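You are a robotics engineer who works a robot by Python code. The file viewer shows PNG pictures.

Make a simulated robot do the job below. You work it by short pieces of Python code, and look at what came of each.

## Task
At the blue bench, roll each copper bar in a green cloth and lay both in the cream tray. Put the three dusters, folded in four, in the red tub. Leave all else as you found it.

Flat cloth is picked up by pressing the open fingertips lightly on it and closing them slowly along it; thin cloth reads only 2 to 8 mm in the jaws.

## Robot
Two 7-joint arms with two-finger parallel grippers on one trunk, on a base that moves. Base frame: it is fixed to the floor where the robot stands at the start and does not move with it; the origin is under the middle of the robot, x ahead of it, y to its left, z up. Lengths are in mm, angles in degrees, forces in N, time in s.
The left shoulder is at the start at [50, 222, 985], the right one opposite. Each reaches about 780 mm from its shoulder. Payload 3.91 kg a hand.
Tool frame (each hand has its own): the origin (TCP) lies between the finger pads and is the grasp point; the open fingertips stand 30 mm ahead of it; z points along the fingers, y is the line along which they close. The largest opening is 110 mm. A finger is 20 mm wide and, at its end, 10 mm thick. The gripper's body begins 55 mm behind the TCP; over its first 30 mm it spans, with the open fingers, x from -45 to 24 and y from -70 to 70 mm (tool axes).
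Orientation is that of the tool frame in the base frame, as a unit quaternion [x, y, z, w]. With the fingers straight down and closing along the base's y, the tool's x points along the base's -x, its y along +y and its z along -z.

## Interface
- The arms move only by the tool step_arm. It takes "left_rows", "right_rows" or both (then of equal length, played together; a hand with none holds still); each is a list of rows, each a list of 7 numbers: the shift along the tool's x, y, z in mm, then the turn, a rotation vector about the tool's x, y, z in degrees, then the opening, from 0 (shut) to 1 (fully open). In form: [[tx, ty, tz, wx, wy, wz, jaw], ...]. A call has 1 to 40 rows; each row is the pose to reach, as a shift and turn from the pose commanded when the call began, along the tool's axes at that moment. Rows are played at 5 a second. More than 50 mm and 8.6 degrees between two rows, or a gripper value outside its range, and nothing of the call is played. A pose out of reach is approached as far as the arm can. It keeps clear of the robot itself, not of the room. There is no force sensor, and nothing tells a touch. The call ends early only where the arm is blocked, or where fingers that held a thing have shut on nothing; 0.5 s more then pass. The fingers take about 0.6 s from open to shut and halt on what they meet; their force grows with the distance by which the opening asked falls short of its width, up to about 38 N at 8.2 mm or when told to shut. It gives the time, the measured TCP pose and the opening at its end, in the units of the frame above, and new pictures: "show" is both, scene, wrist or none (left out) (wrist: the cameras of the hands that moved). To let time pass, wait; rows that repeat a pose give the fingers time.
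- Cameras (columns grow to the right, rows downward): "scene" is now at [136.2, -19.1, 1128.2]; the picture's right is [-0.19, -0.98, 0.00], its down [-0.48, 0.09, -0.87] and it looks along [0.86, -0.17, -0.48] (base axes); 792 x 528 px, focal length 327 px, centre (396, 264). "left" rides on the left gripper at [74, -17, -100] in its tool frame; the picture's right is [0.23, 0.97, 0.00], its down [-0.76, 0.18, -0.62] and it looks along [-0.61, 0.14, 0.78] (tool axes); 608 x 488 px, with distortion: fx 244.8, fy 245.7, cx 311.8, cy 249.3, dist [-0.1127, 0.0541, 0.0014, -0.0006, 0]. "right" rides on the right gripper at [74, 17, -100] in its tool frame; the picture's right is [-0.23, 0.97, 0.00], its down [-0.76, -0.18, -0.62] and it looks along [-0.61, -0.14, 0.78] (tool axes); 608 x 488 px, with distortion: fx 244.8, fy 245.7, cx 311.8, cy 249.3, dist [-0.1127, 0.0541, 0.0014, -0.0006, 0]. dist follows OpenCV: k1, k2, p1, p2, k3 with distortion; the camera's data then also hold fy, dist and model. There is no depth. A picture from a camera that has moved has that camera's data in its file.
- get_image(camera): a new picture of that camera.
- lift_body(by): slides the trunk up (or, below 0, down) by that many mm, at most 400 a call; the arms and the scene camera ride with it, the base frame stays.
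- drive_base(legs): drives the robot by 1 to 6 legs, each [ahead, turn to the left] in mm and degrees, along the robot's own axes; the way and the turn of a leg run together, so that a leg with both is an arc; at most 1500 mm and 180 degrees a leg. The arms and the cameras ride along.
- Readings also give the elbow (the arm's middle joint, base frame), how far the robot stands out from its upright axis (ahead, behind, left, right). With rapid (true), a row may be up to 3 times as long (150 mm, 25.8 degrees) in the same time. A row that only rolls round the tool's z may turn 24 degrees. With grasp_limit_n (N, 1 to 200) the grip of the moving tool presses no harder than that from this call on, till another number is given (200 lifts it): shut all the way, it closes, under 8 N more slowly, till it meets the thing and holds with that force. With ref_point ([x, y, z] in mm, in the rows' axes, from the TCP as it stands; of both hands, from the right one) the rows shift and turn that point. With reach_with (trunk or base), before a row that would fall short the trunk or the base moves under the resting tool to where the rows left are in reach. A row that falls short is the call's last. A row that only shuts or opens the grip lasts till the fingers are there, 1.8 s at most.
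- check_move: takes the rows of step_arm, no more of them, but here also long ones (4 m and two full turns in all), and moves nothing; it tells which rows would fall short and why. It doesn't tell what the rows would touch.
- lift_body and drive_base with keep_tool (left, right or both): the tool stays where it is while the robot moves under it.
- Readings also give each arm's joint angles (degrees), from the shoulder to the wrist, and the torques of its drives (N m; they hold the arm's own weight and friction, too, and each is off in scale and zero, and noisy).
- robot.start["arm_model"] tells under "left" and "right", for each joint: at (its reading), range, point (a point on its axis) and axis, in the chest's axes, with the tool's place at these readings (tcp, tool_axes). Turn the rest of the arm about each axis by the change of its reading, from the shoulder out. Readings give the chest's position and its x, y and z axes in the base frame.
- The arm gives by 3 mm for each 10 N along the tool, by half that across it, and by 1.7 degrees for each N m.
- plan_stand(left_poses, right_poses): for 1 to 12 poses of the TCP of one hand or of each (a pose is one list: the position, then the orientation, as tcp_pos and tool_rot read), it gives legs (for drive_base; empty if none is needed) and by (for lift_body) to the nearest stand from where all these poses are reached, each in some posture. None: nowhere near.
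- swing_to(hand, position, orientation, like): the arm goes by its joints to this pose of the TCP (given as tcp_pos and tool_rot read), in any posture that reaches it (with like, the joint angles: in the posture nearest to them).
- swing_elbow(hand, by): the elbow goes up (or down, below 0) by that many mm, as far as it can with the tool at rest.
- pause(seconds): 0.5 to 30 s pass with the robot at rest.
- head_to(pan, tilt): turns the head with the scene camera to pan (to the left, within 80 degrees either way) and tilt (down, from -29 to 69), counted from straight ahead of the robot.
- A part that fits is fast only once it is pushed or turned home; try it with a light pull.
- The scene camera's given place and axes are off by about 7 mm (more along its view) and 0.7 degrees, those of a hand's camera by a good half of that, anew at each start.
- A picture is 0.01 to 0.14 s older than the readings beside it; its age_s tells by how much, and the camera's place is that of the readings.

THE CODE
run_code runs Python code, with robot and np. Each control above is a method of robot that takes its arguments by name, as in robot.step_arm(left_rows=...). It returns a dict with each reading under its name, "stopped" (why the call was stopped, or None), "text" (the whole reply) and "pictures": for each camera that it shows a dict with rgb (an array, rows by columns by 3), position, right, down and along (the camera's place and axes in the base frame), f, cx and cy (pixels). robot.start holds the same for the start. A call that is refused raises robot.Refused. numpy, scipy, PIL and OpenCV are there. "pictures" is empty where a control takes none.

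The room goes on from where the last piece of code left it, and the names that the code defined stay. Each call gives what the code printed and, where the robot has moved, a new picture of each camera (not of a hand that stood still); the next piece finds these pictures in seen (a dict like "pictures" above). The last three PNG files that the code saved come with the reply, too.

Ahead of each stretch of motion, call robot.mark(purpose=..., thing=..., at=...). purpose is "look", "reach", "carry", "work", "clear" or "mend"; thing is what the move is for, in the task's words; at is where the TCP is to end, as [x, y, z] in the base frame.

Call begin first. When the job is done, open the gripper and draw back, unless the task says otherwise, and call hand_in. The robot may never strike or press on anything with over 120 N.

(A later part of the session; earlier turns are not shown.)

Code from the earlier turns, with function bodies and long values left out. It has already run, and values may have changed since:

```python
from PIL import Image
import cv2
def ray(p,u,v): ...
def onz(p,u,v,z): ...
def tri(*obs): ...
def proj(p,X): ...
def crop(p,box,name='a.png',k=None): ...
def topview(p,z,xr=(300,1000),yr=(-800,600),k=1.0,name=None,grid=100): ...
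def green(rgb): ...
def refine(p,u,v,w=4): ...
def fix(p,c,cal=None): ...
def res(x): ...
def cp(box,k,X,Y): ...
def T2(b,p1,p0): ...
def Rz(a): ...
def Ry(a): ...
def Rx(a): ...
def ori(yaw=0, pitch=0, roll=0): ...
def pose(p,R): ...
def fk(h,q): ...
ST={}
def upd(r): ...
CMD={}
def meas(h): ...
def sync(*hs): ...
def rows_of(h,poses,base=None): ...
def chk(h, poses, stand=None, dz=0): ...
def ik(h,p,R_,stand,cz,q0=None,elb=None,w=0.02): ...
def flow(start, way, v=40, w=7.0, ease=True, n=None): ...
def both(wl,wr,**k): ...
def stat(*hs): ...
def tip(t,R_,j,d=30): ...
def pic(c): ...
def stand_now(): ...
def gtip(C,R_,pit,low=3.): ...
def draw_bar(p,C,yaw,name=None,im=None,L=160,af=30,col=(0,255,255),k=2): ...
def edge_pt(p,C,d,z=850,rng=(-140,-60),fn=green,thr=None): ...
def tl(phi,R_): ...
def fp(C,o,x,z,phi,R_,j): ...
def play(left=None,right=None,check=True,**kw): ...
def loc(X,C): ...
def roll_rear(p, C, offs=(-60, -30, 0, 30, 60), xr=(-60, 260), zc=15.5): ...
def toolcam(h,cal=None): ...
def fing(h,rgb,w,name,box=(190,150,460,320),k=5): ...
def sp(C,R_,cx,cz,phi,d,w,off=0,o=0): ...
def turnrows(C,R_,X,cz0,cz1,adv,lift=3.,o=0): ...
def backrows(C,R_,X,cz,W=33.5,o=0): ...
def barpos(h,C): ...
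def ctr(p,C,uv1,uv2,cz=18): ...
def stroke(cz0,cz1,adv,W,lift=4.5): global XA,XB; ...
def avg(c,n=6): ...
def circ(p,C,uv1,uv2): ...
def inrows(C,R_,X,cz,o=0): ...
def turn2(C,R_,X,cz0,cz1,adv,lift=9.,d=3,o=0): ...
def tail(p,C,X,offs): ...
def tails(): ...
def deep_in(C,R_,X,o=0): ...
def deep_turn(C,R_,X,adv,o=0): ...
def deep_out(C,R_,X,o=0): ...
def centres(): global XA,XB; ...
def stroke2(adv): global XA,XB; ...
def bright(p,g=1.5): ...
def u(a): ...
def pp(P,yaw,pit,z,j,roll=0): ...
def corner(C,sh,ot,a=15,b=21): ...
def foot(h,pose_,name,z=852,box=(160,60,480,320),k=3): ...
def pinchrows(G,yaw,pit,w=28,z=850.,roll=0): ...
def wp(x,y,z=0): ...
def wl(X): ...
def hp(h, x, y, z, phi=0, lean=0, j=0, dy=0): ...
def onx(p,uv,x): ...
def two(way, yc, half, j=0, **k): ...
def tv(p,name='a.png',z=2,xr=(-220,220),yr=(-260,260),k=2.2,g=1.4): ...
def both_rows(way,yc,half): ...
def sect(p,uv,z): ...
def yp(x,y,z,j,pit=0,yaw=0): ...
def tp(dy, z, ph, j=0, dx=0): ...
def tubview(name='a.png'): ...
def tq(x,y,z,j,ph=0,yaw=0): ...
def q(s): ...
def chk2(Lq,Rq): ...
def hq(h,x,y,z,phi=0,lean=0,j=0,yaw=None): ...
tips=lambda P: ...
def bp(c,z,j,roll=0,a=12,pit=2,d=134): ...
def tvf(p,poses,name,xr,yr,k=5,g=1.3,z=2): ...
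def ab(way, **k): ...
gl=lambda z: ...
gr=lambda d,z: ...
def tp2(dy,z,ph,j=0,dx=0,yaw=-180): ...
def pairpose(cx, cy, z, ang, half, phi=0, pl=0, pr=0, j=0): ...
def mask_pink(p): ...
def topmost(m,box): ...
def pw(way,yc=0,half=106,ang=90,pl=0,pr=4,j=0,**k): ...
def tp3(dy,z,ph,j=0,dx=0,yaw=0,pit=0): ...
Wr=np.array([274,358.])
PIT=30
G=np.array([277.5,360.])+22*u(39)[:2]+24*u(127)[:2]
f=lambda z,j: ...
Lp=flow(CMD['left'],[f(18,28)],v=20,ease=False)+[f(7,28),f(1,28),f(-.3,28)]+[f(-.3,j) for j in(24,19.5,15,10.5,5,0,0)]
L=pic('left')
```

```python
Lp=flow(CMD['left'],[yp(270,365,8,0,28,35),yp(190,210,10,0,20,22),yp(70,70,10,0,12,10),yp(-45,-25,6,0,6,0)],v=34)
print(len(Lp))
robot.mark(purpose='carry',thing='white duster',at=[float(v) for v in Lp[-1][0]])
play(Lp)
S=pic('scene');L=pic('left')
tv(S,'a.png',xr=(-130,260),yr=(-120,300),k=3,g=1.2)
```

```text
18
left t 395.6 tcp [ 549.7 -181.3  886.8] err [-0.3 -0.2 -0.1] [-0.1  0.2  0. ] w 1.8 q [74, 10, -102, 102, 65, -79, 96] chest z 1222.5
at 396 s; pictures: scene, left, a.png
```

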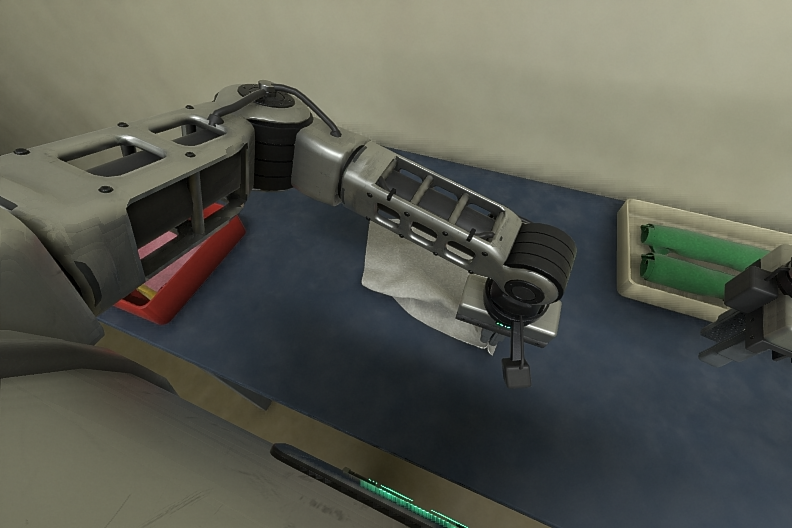

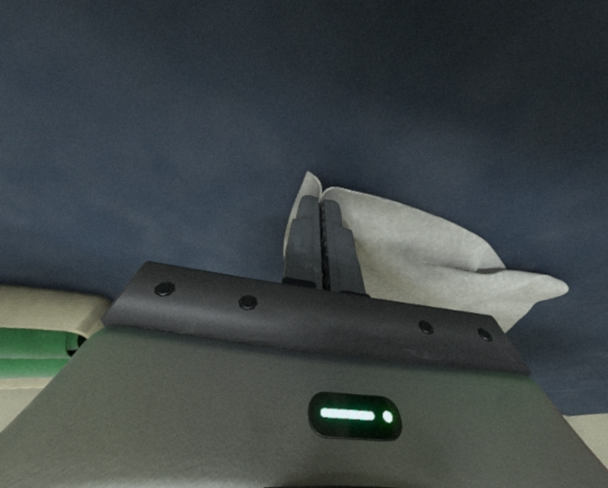

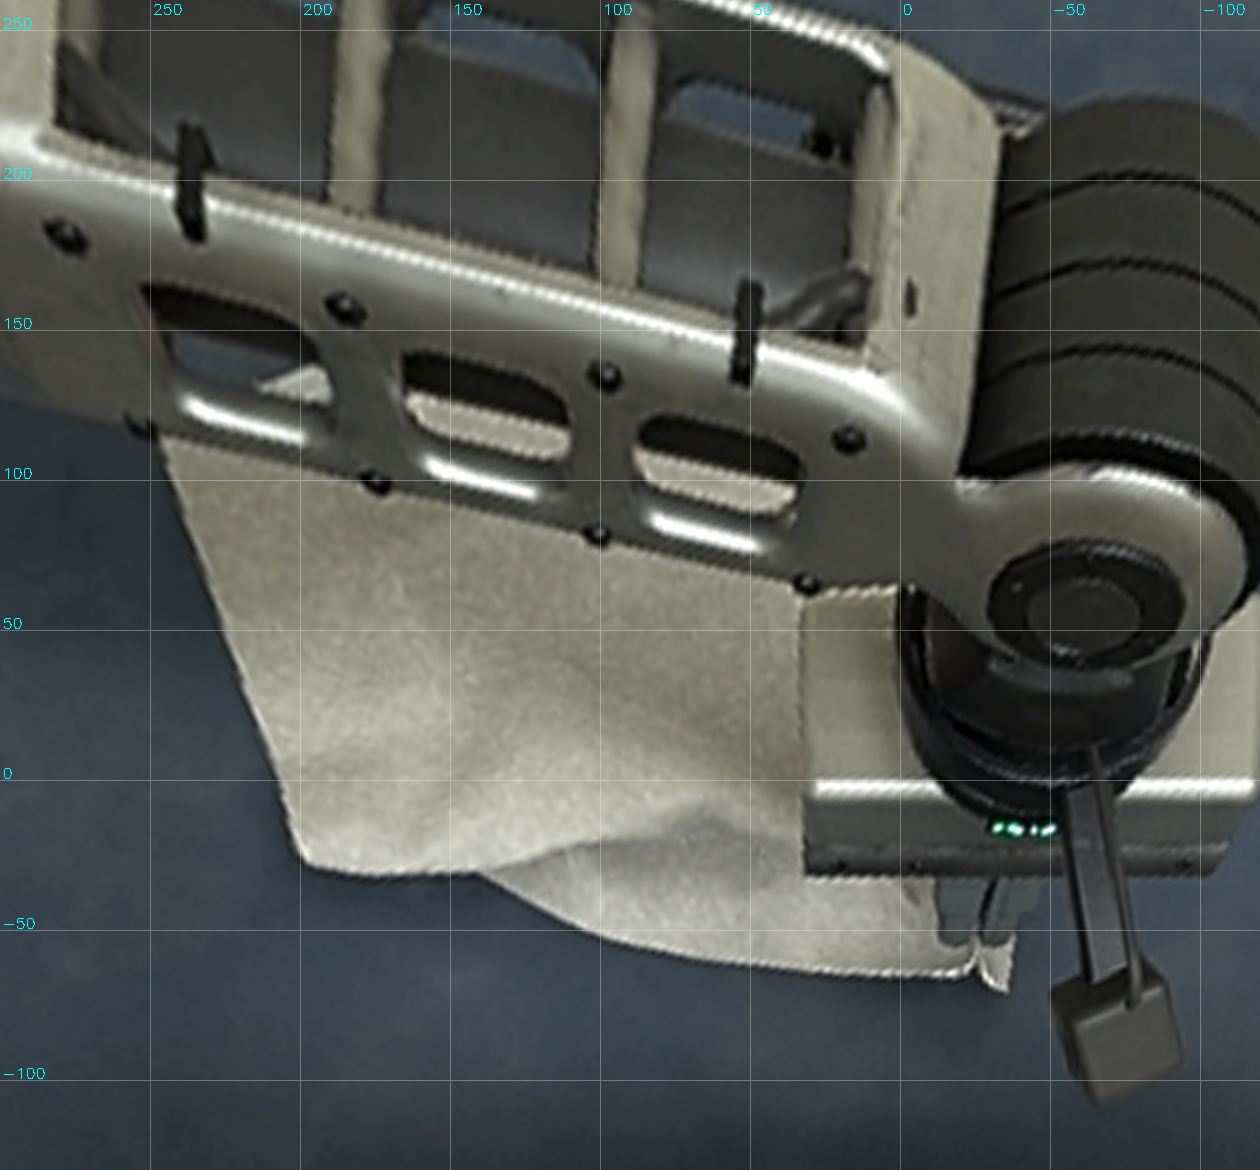

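```python
Lp=[yp(-45,-25,4,0,6,0),yp(-45,-26,4,10,6,0),yp(-45,-28,5,20,6,0),yp(-44,-28,16,24,6,0)]
Lp+=flow(Lp[-1],[yp(-25,-5,65,28,4,-20),yp(60,70,115,28,0,-75),yp(140,90,110,28,0,-125)],v=36,w=8.2)
Rp=[tuple(CMD['right'])]*6+flow(CMD['right'],[yp(-30,-190,85,28,0,50),yp(-48,-95,60,28,3,15)],v=30,w=6)
print(len(Lp),len(Rp),chk2(Lp,Rp))
robot.mark(purpose='reach',thing='white duster',at=[float(v) for v in yp(175,20,0,28,0,-170)[0]])
play(Lp,Rp)
S=pic('scene');L=pic('left')
tv(S,'a.png',xr=(-130,260),yr=(-120,300),k=3,g=1.2);tv(L,'b.png',xr=(-130,260),yr=(-120,300),k=3,g=1.0);
```

```text
22 19 every row is in reach
left t 400.5 tcp [747.4 -81.  988.9] err [ 0.6  0.5 -1.1] [-0.1  0.5  0. ] w 27.7 q [87, 19, -94, 69, 90, -85, -75] chest z 1222.5
right t 400.5 tcp [ 543.4 -250.7  939.6] err [ 0.4  0.4 -0.9] [-0.   0.  -0.3] w 25.9 q [82, 35, -101, 120, 74, -79, 72] chest z 1222.5
at 401 s; pictures: scene, right, left, a.png, b.png
```

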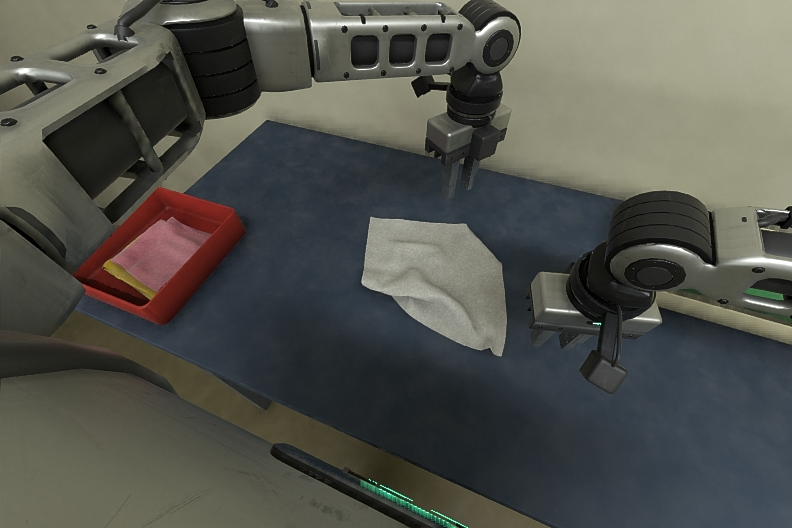

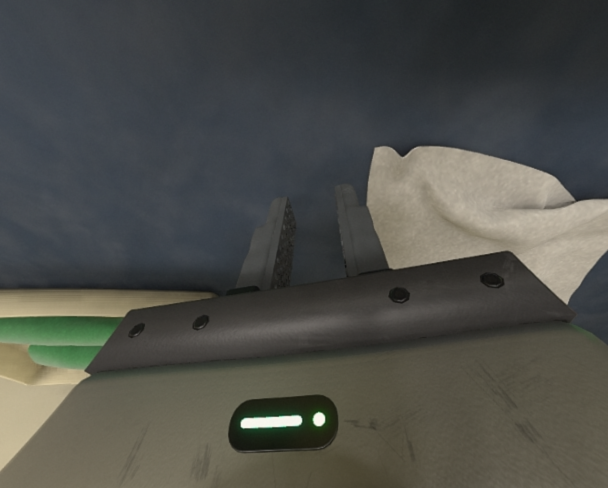

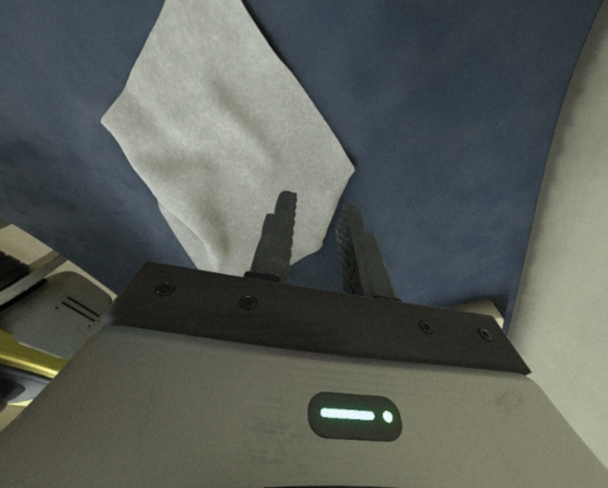

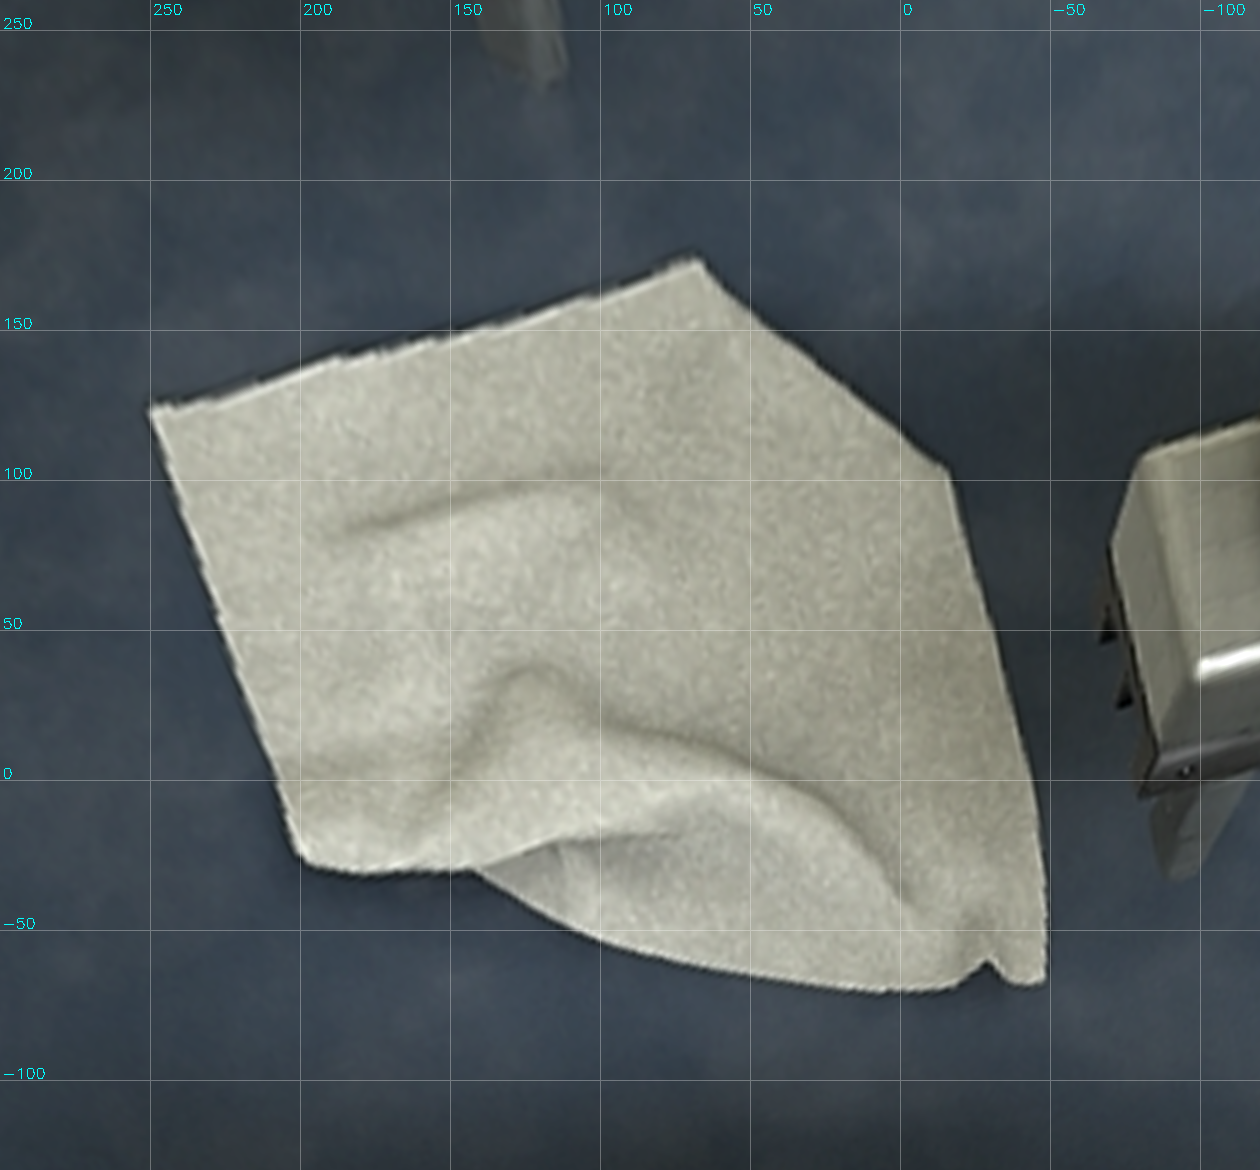

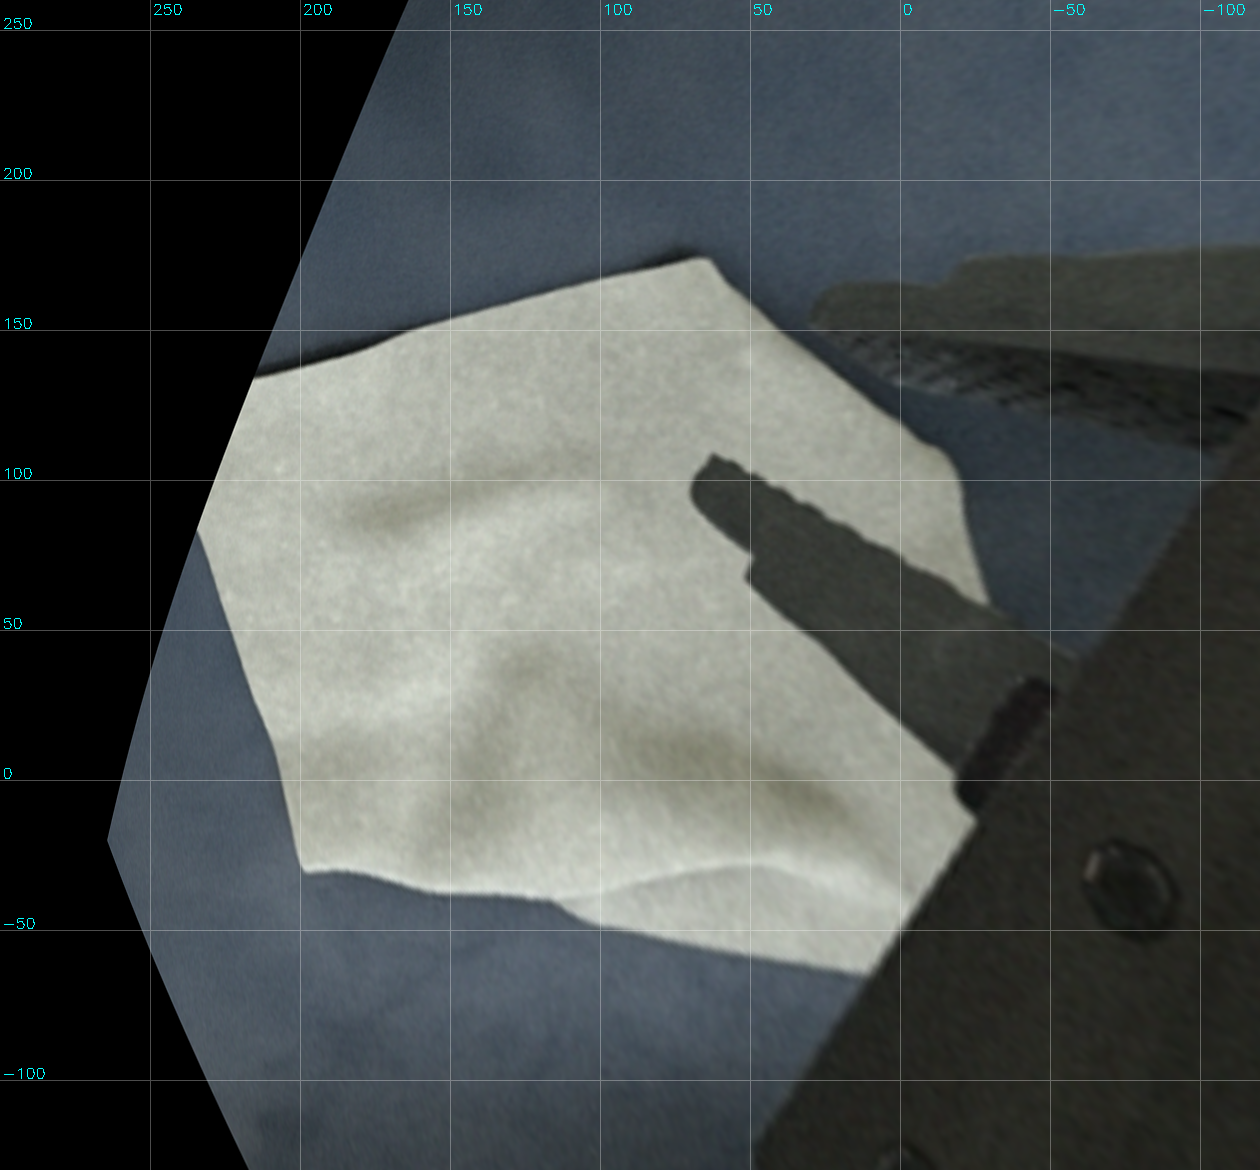

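```python
Wr=np.array([-67,-48.5]);GR=Wr+19*u(3)[:2]+24*u(93)[:2]
GH=np.array([104,-16.])+22*u(194)[:2]+24*u(104)[:2];print(GR,GH,np.linalg.norm(GR-GH))
fr=lambda z,j:yp(GR[0],GR[1],z,j,10,3)
fl=lambda z,j:yp(GH[0],GH[1],z,j,4,-166)
Lp,Rp=both([fl(34,28)],[fr(32,28)],v=28)
print(chk2(Lp+[fl(-2,28)],Rp+[fr(-2,28)]))
robot.mark(purpose='reach',thing='white duster',at=[float(v) for v in fl(0,0)[0]])
play(Lp,Rp)
L=pic('left');Rr=pic('right')
tvf(L,[fl(0,28)],'a.png',(30,190),(-60,110),k=5,g=1.0);tvf(Rr,[fr(0,28)],'b.png',(-100,30),(-90,60),k=6,g=1.2);
```

```text
[-49.3 -23.5] [76.8  2. ] 128.682022067815
every row is in reach
left t 402.6 tcp [ 678.8 -163.7  913.6] err [-0.   0.2 -1. ] [0.2 0.  0.1] w 27.7 q [80, 9, -98, 70, 87, -79, -103] chest z 1221.9
right t 402.6 tcp [ 544.6 -179.   912.3] err [ 0.8  0.4 -1. ] [-0.2 -0.1  0.1] w 25.9 q [77, 20, -102, 115, 62, -81, 96] chest z 1221.9
at 403 s; pictures: scene, right, left, a.png, b.png
```

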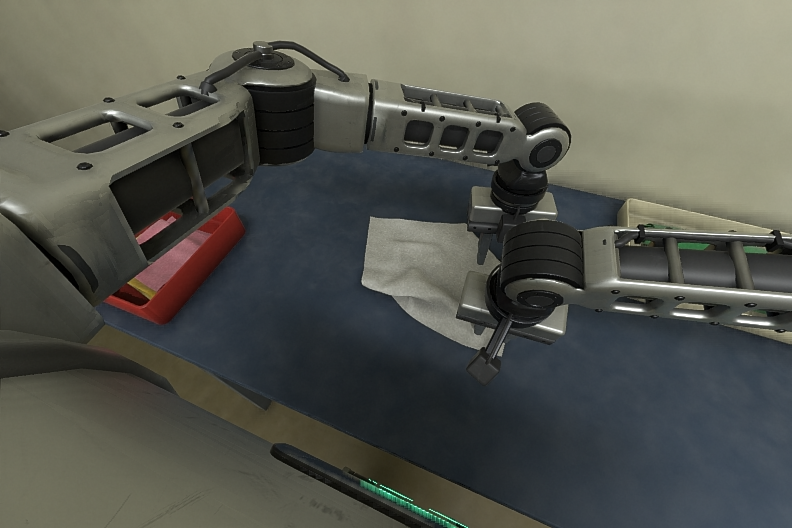

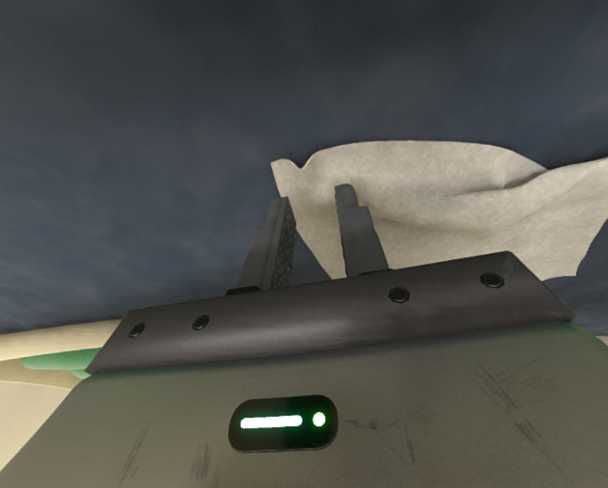

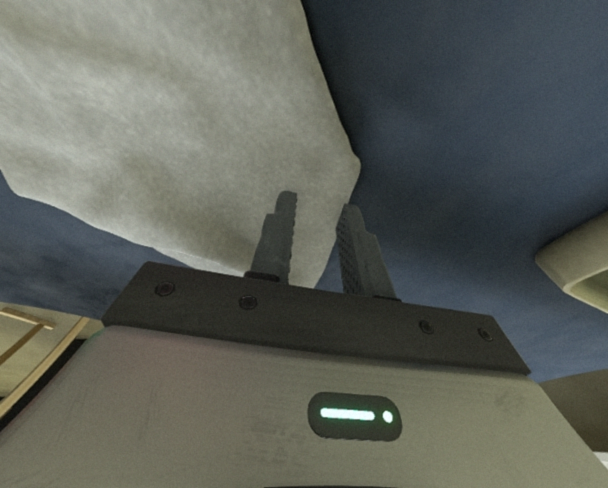

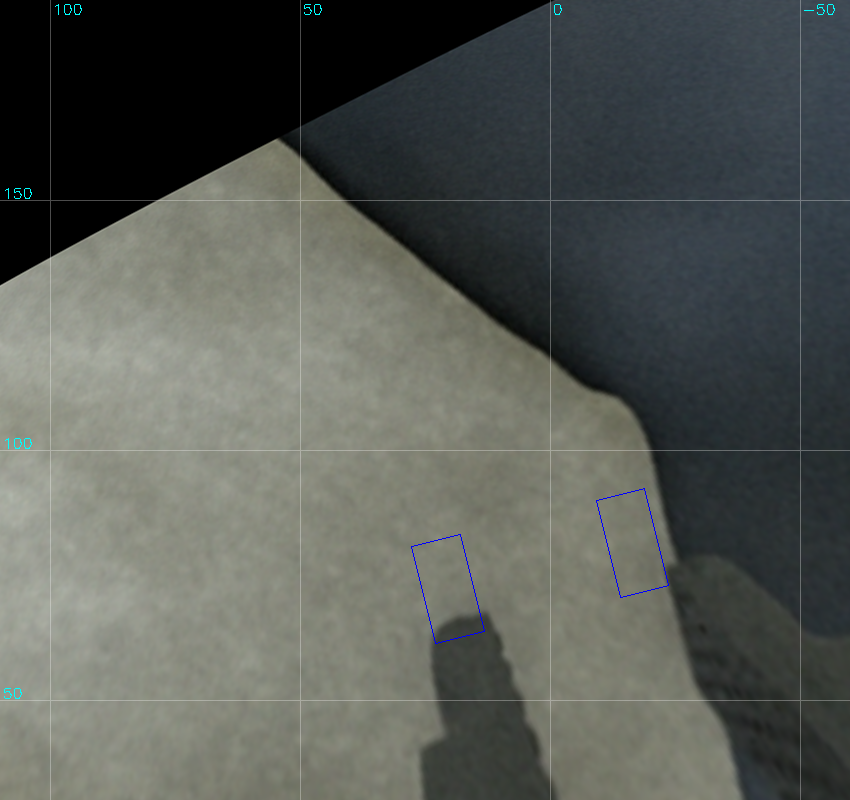

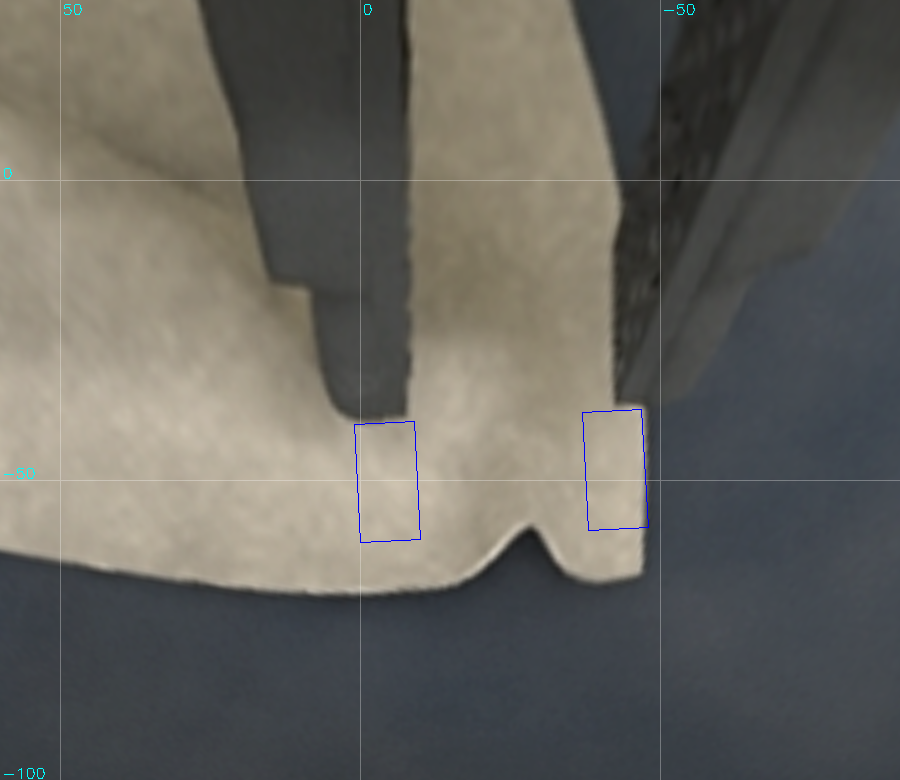

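```python
GR=np.array([-48.5,-26.3]);GH=np.array([78,2.])
fr=lambda z,j:yp(GR[0],GR[1],z,j*22/28,10,1)
fl=lambda z,j:yp(GH[0],GH[1],z,j,4,-167)
seq=[(18,28),(7,28),(1,28),(-.3,28)]+[(-.3,j) for j in(24,19.5,15,10.5,5,0,0)]
play([fl(*s) for s in seq],[fr(*s) for s in seq])
L=pic('left');Rr=pic('right')
Image.fromarray(np.hstack([cv2.resize(bright(x,g)['rgb'][110:280,220:440],None,fx=3,fy=3,interpolation=cv2.INTER_CUBIC) for x,g in((L,1.1),(Rr,1.4))])).save('a.png')
```

```text
left t 406.3 tcp [ 680.4 -164.6  882.1] err [ 0.4 -0.6  1.8] [-0.  -0.2 -0. ] w 2.2 q [76, 7, -99, 66, 85, -76, -106] chest z 1222.3
right t 406.3 tcp [ 545.3 -181.2  883. ] err [1.  0.8 2. ] [-0.1  0.1 -0.3] w 2.2 q [74, 20, -105, 112, 58, -78, 98] chest z 1222.3
at 406 s; pictures: scene, right, left, a.png
```

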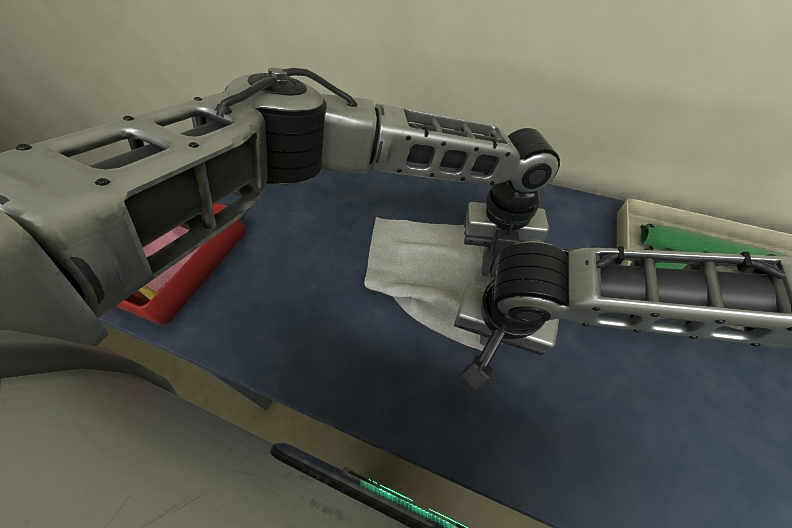

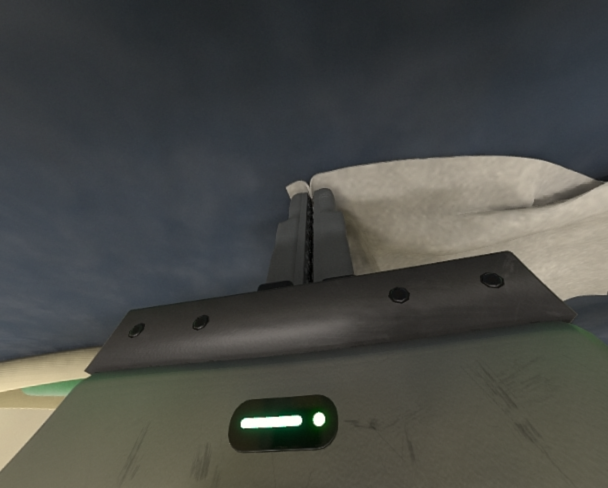

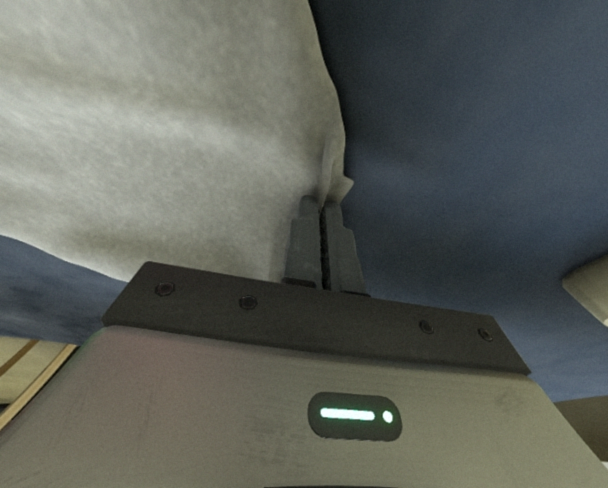

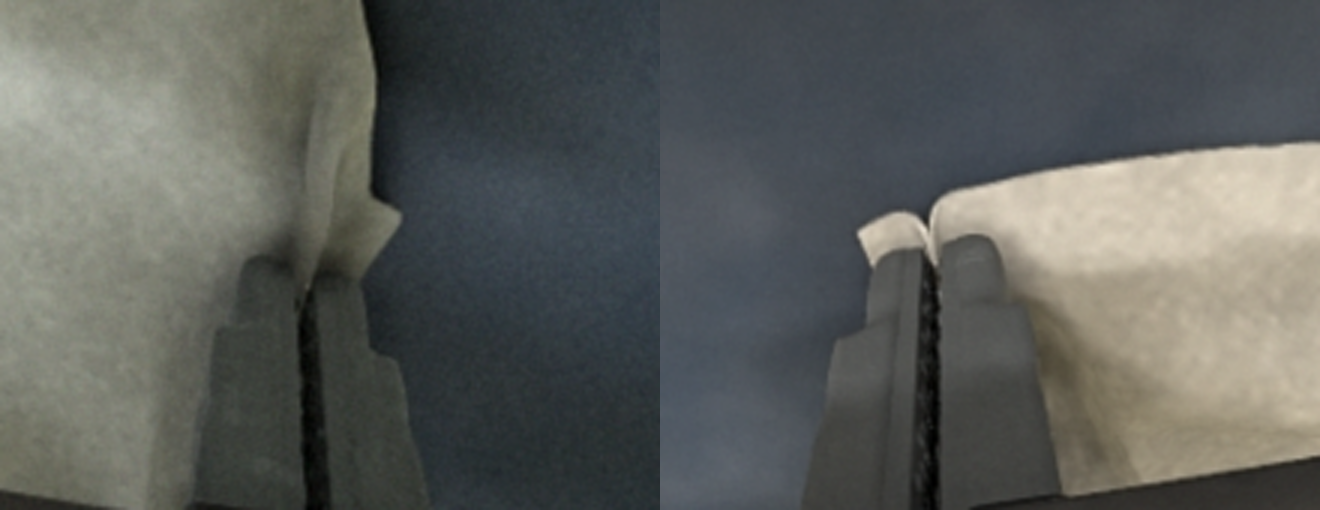

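```python
W_=[pairpose(18,-10,40,13,64,0,4,10),pairpose(42,8,105,15,63,0,4,10),pairpose(68,25,155,18,63,0,4,10)]
Lp,Rp=both([w[0] for w in W_],[w[1] for w in W_],v=26)
robot.mark(purpose='work',thing='white duster',at=[float(v) for v in Lp[-1][0]])
play(Lp,Rp)
S=pic('scene');L=pic('left')
crop(bright(S,1.2),(330,130,600,360),'a.png',4);crop(bright(L,1.1),(100,0,500,300),'b.png',3)
```

```text
left t 408.6 tcp [ 733.8 -125.8 1033.8] err [ 0.7 -0.4 -1.1] [-0.   0.3 -0.3] w 2.2 q [91, 12, -91, 64, 95, -91, -110] chest z 1222.9
right t 408.6 tcp [ 604.  -156.4 1034.1] err [ 0.6 -0.1 -0.4] [-0.1  0.1 -0.3] w 2.2 q [92, 17, -92, 106, 82, -85, 71] chest z 1222.9
at 409 s; pictures: scene, right, left, a.png, b.png
```

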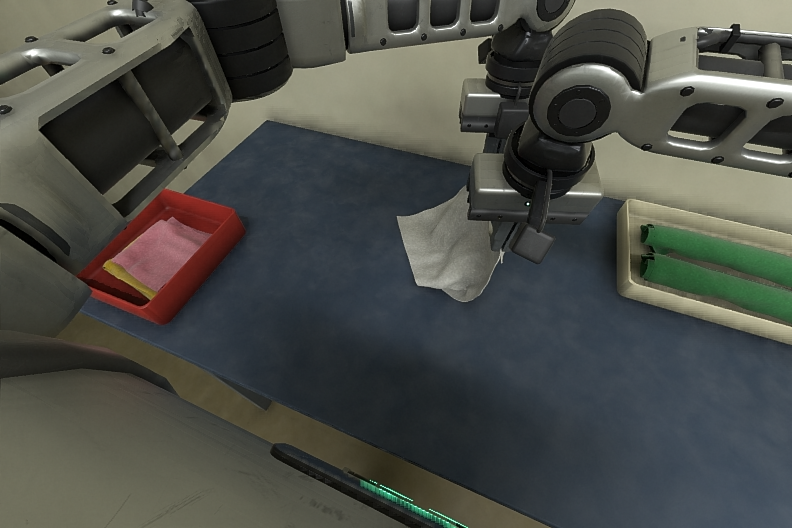

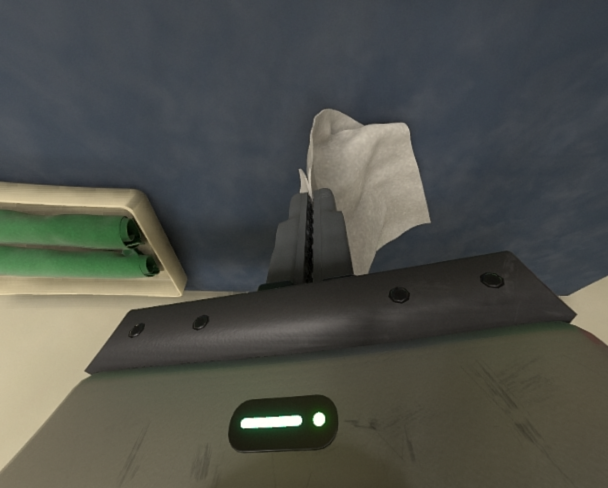

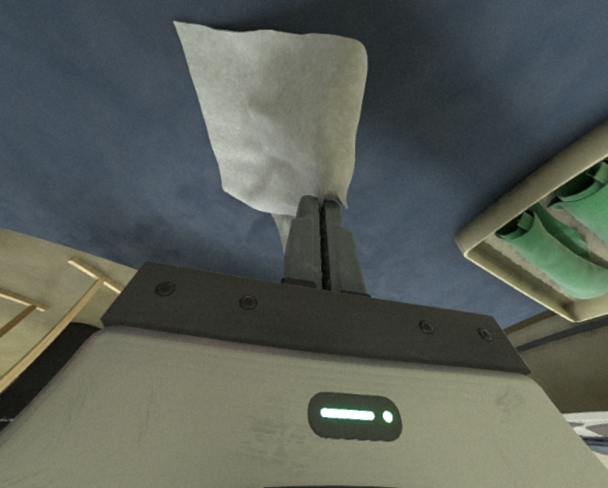

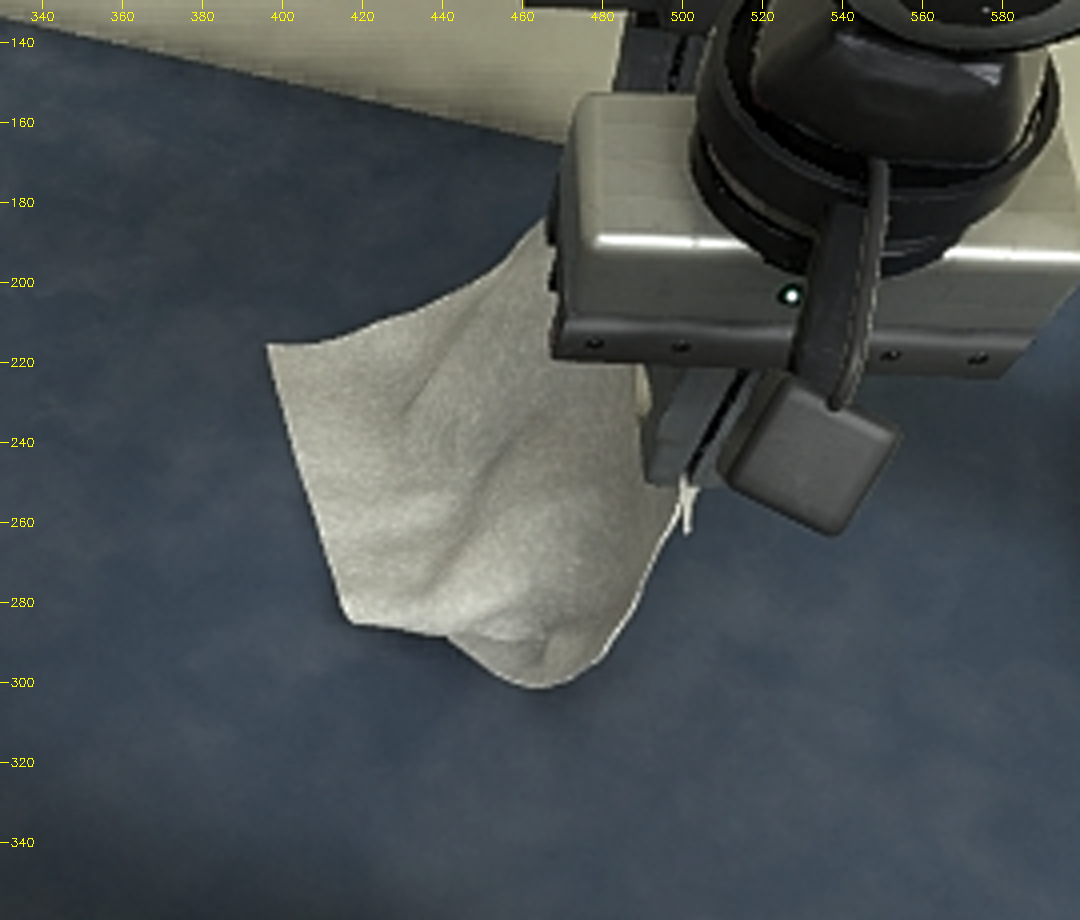

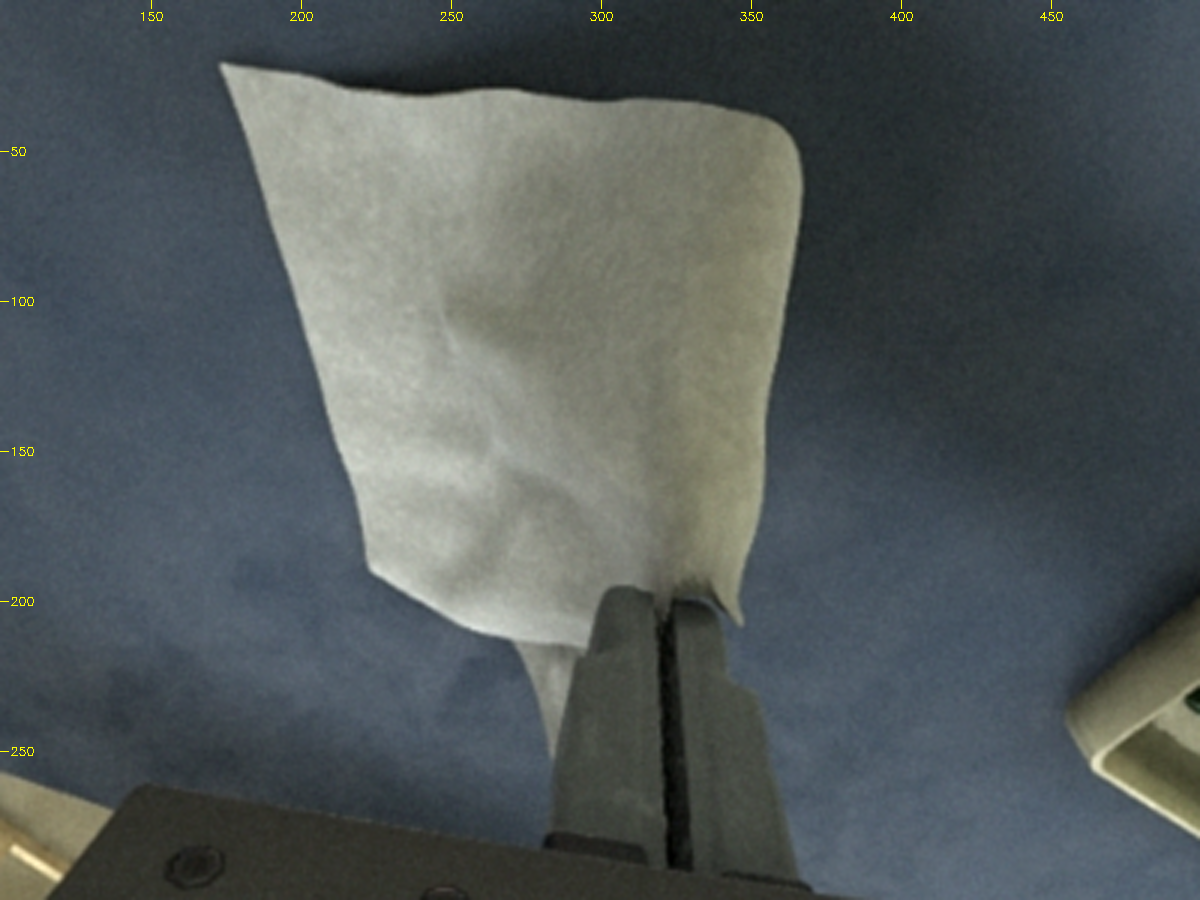

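```python
W_=[pairpose(45,5,205,38,63,0,4,8),pairpose(-30,-28,252,68,63,3,4,6),pairpose(-108,-46,268,90,63,10,4,6)]
Lp,Rp=both([w[0] for w in W_],[w[1] for w in W_],v=26,w=7)
print(len(Lp),chk2(Lp,Rp))
robot.mark(purpose='work',thing='white duster',at=[float(v) for v in Lp[-1][0]])
play(Lp,Rp)
S=pic('scene');L=pic('left');Rr=pic('right')
crop(bright(S,1.2),(330,180,720,450),'a.png',3);crop(bright(L,1.1),(150,0,480,300),'b.png',3);crop(bright(Rr,1.3),(150,0,480,300),'c.png',3)
```

```text
14 every row is in reach
left t 412.3 tcp [ 500.  -132.7 1147.2] err [ 0.9  0.  -0.3] [ 0.2  0.1 -0.1] w 2.2 q [107, 23, -85, 114, 119, -90, 3] chest z 1221.6
right t 412.3 tcp [ 489.2 -262.5 1147.1] err [ 0.7  1.  -0.3] [-0.1  0.1 -0.1] w 2.2 q [96, 41, -72, 124, 117, -100, -2] chest z 1221.6
at 413 s; pictures: scene, right, left, a.png, b.png, c.png
```

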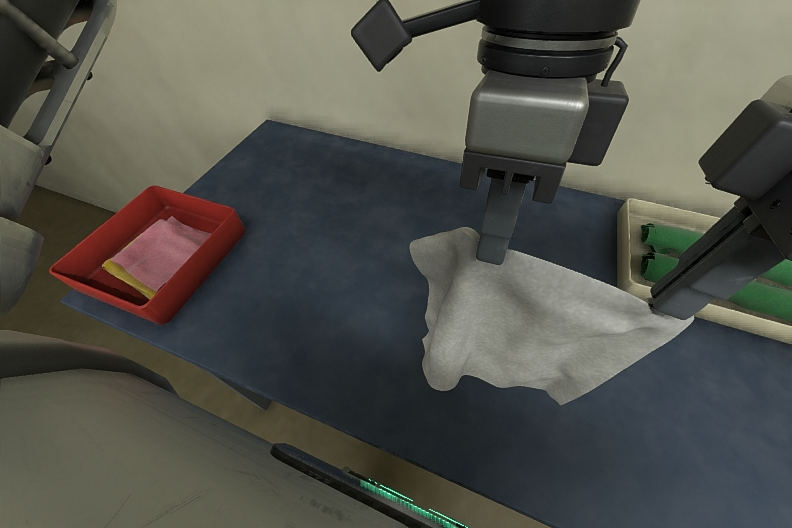

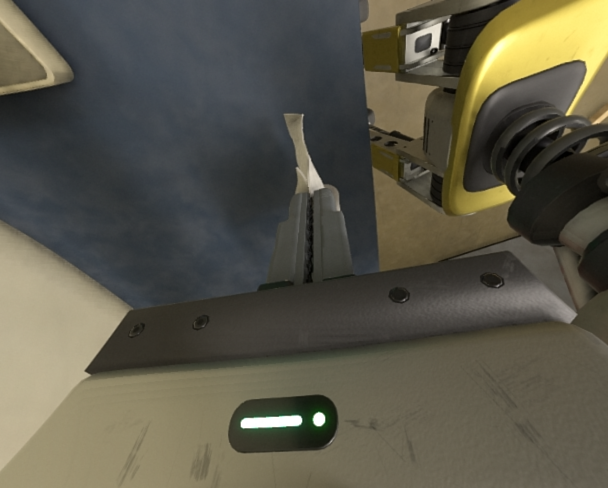

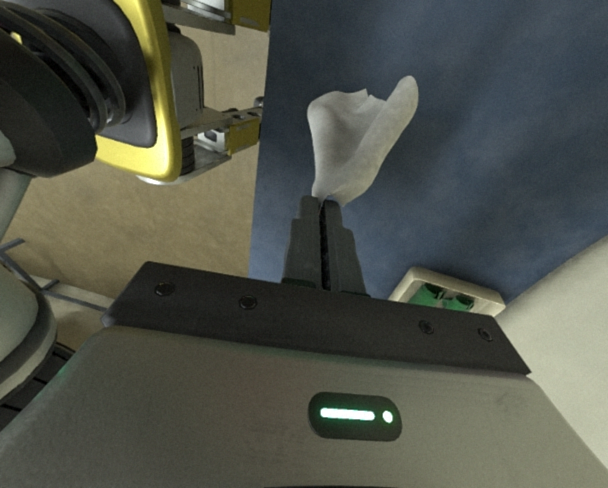

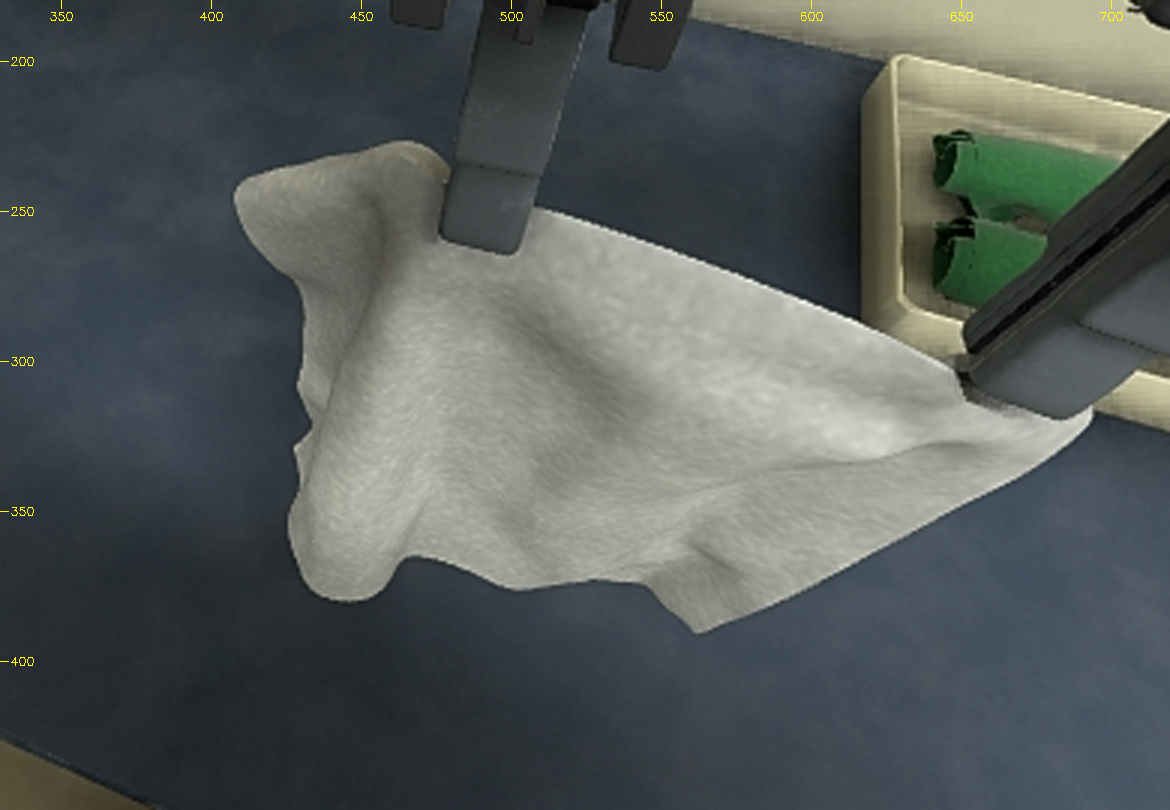

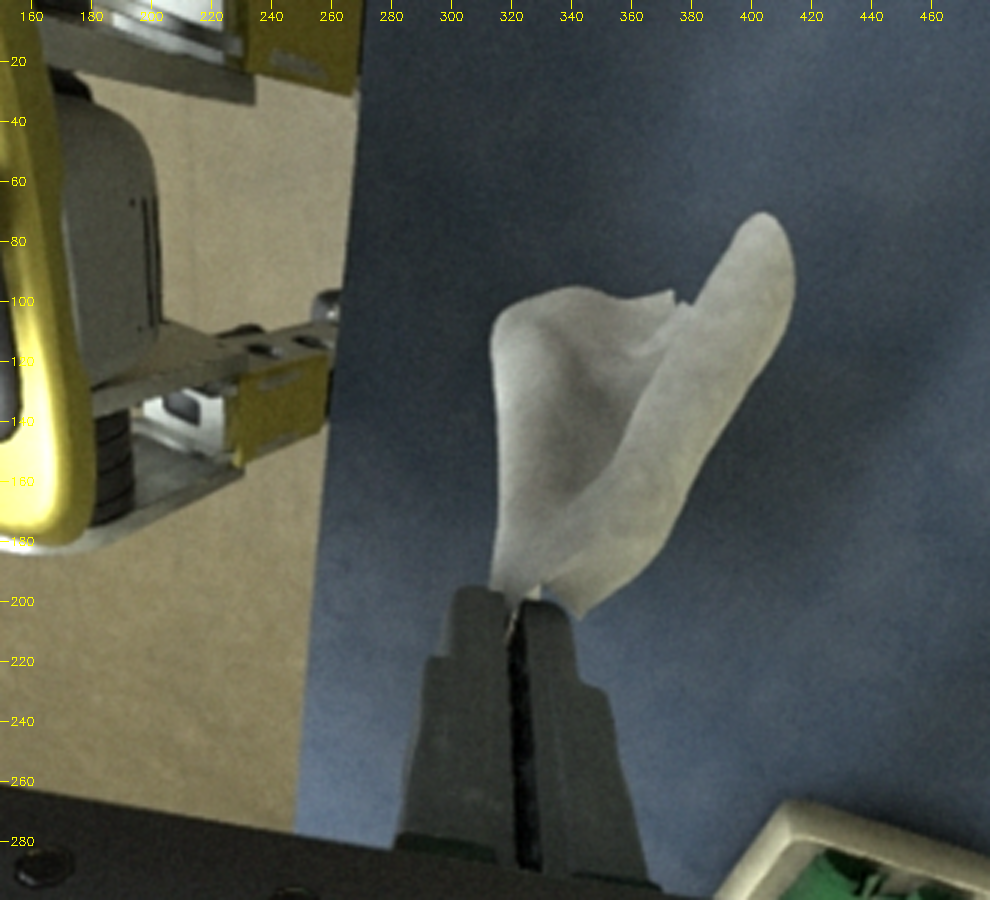

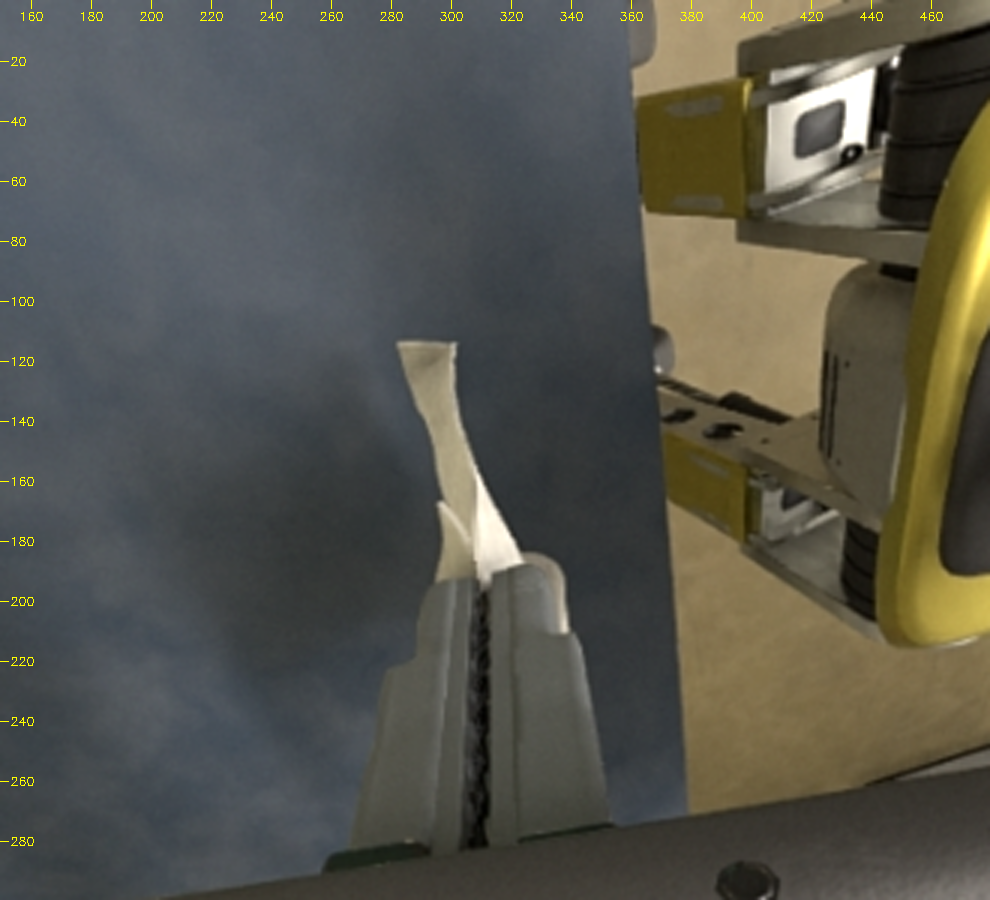

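```python
S=pic('scene');L=pic('left');Rr=pic('right')
crop(bright(S,1.2),(400,290,480,400),'a.png',8);crop(bright(L,1.2),(300,60,430,150),'b.png',8)
for n,ob in dict(Wl=[(S,428,327),(L,373.5,97)],Wl2=[(S,429,310),(L,380,101)],Wf=[(S,562,390),(Rr,301,114)],bulge=[(S,440,379),(L,318,104)],fold=[(S,408,245),(L,404,71)]).items():
    X,e=tri(*ob);print(n,wl(X).round(),e)
```

```text
Wl [-82.  63.  44.] [0.7, 0.7]
Wl2 [-76.  66.  83.] [1.1, 1.1]
Wf [-127. -110.   89.] [6.5, 6.5]
bulge [-146.   30.   39.] [4.7, 4.7]
fold [-79.  99. 208.] [0.3, 0.3]
at 415 s; pictures: a.png, b.png
```

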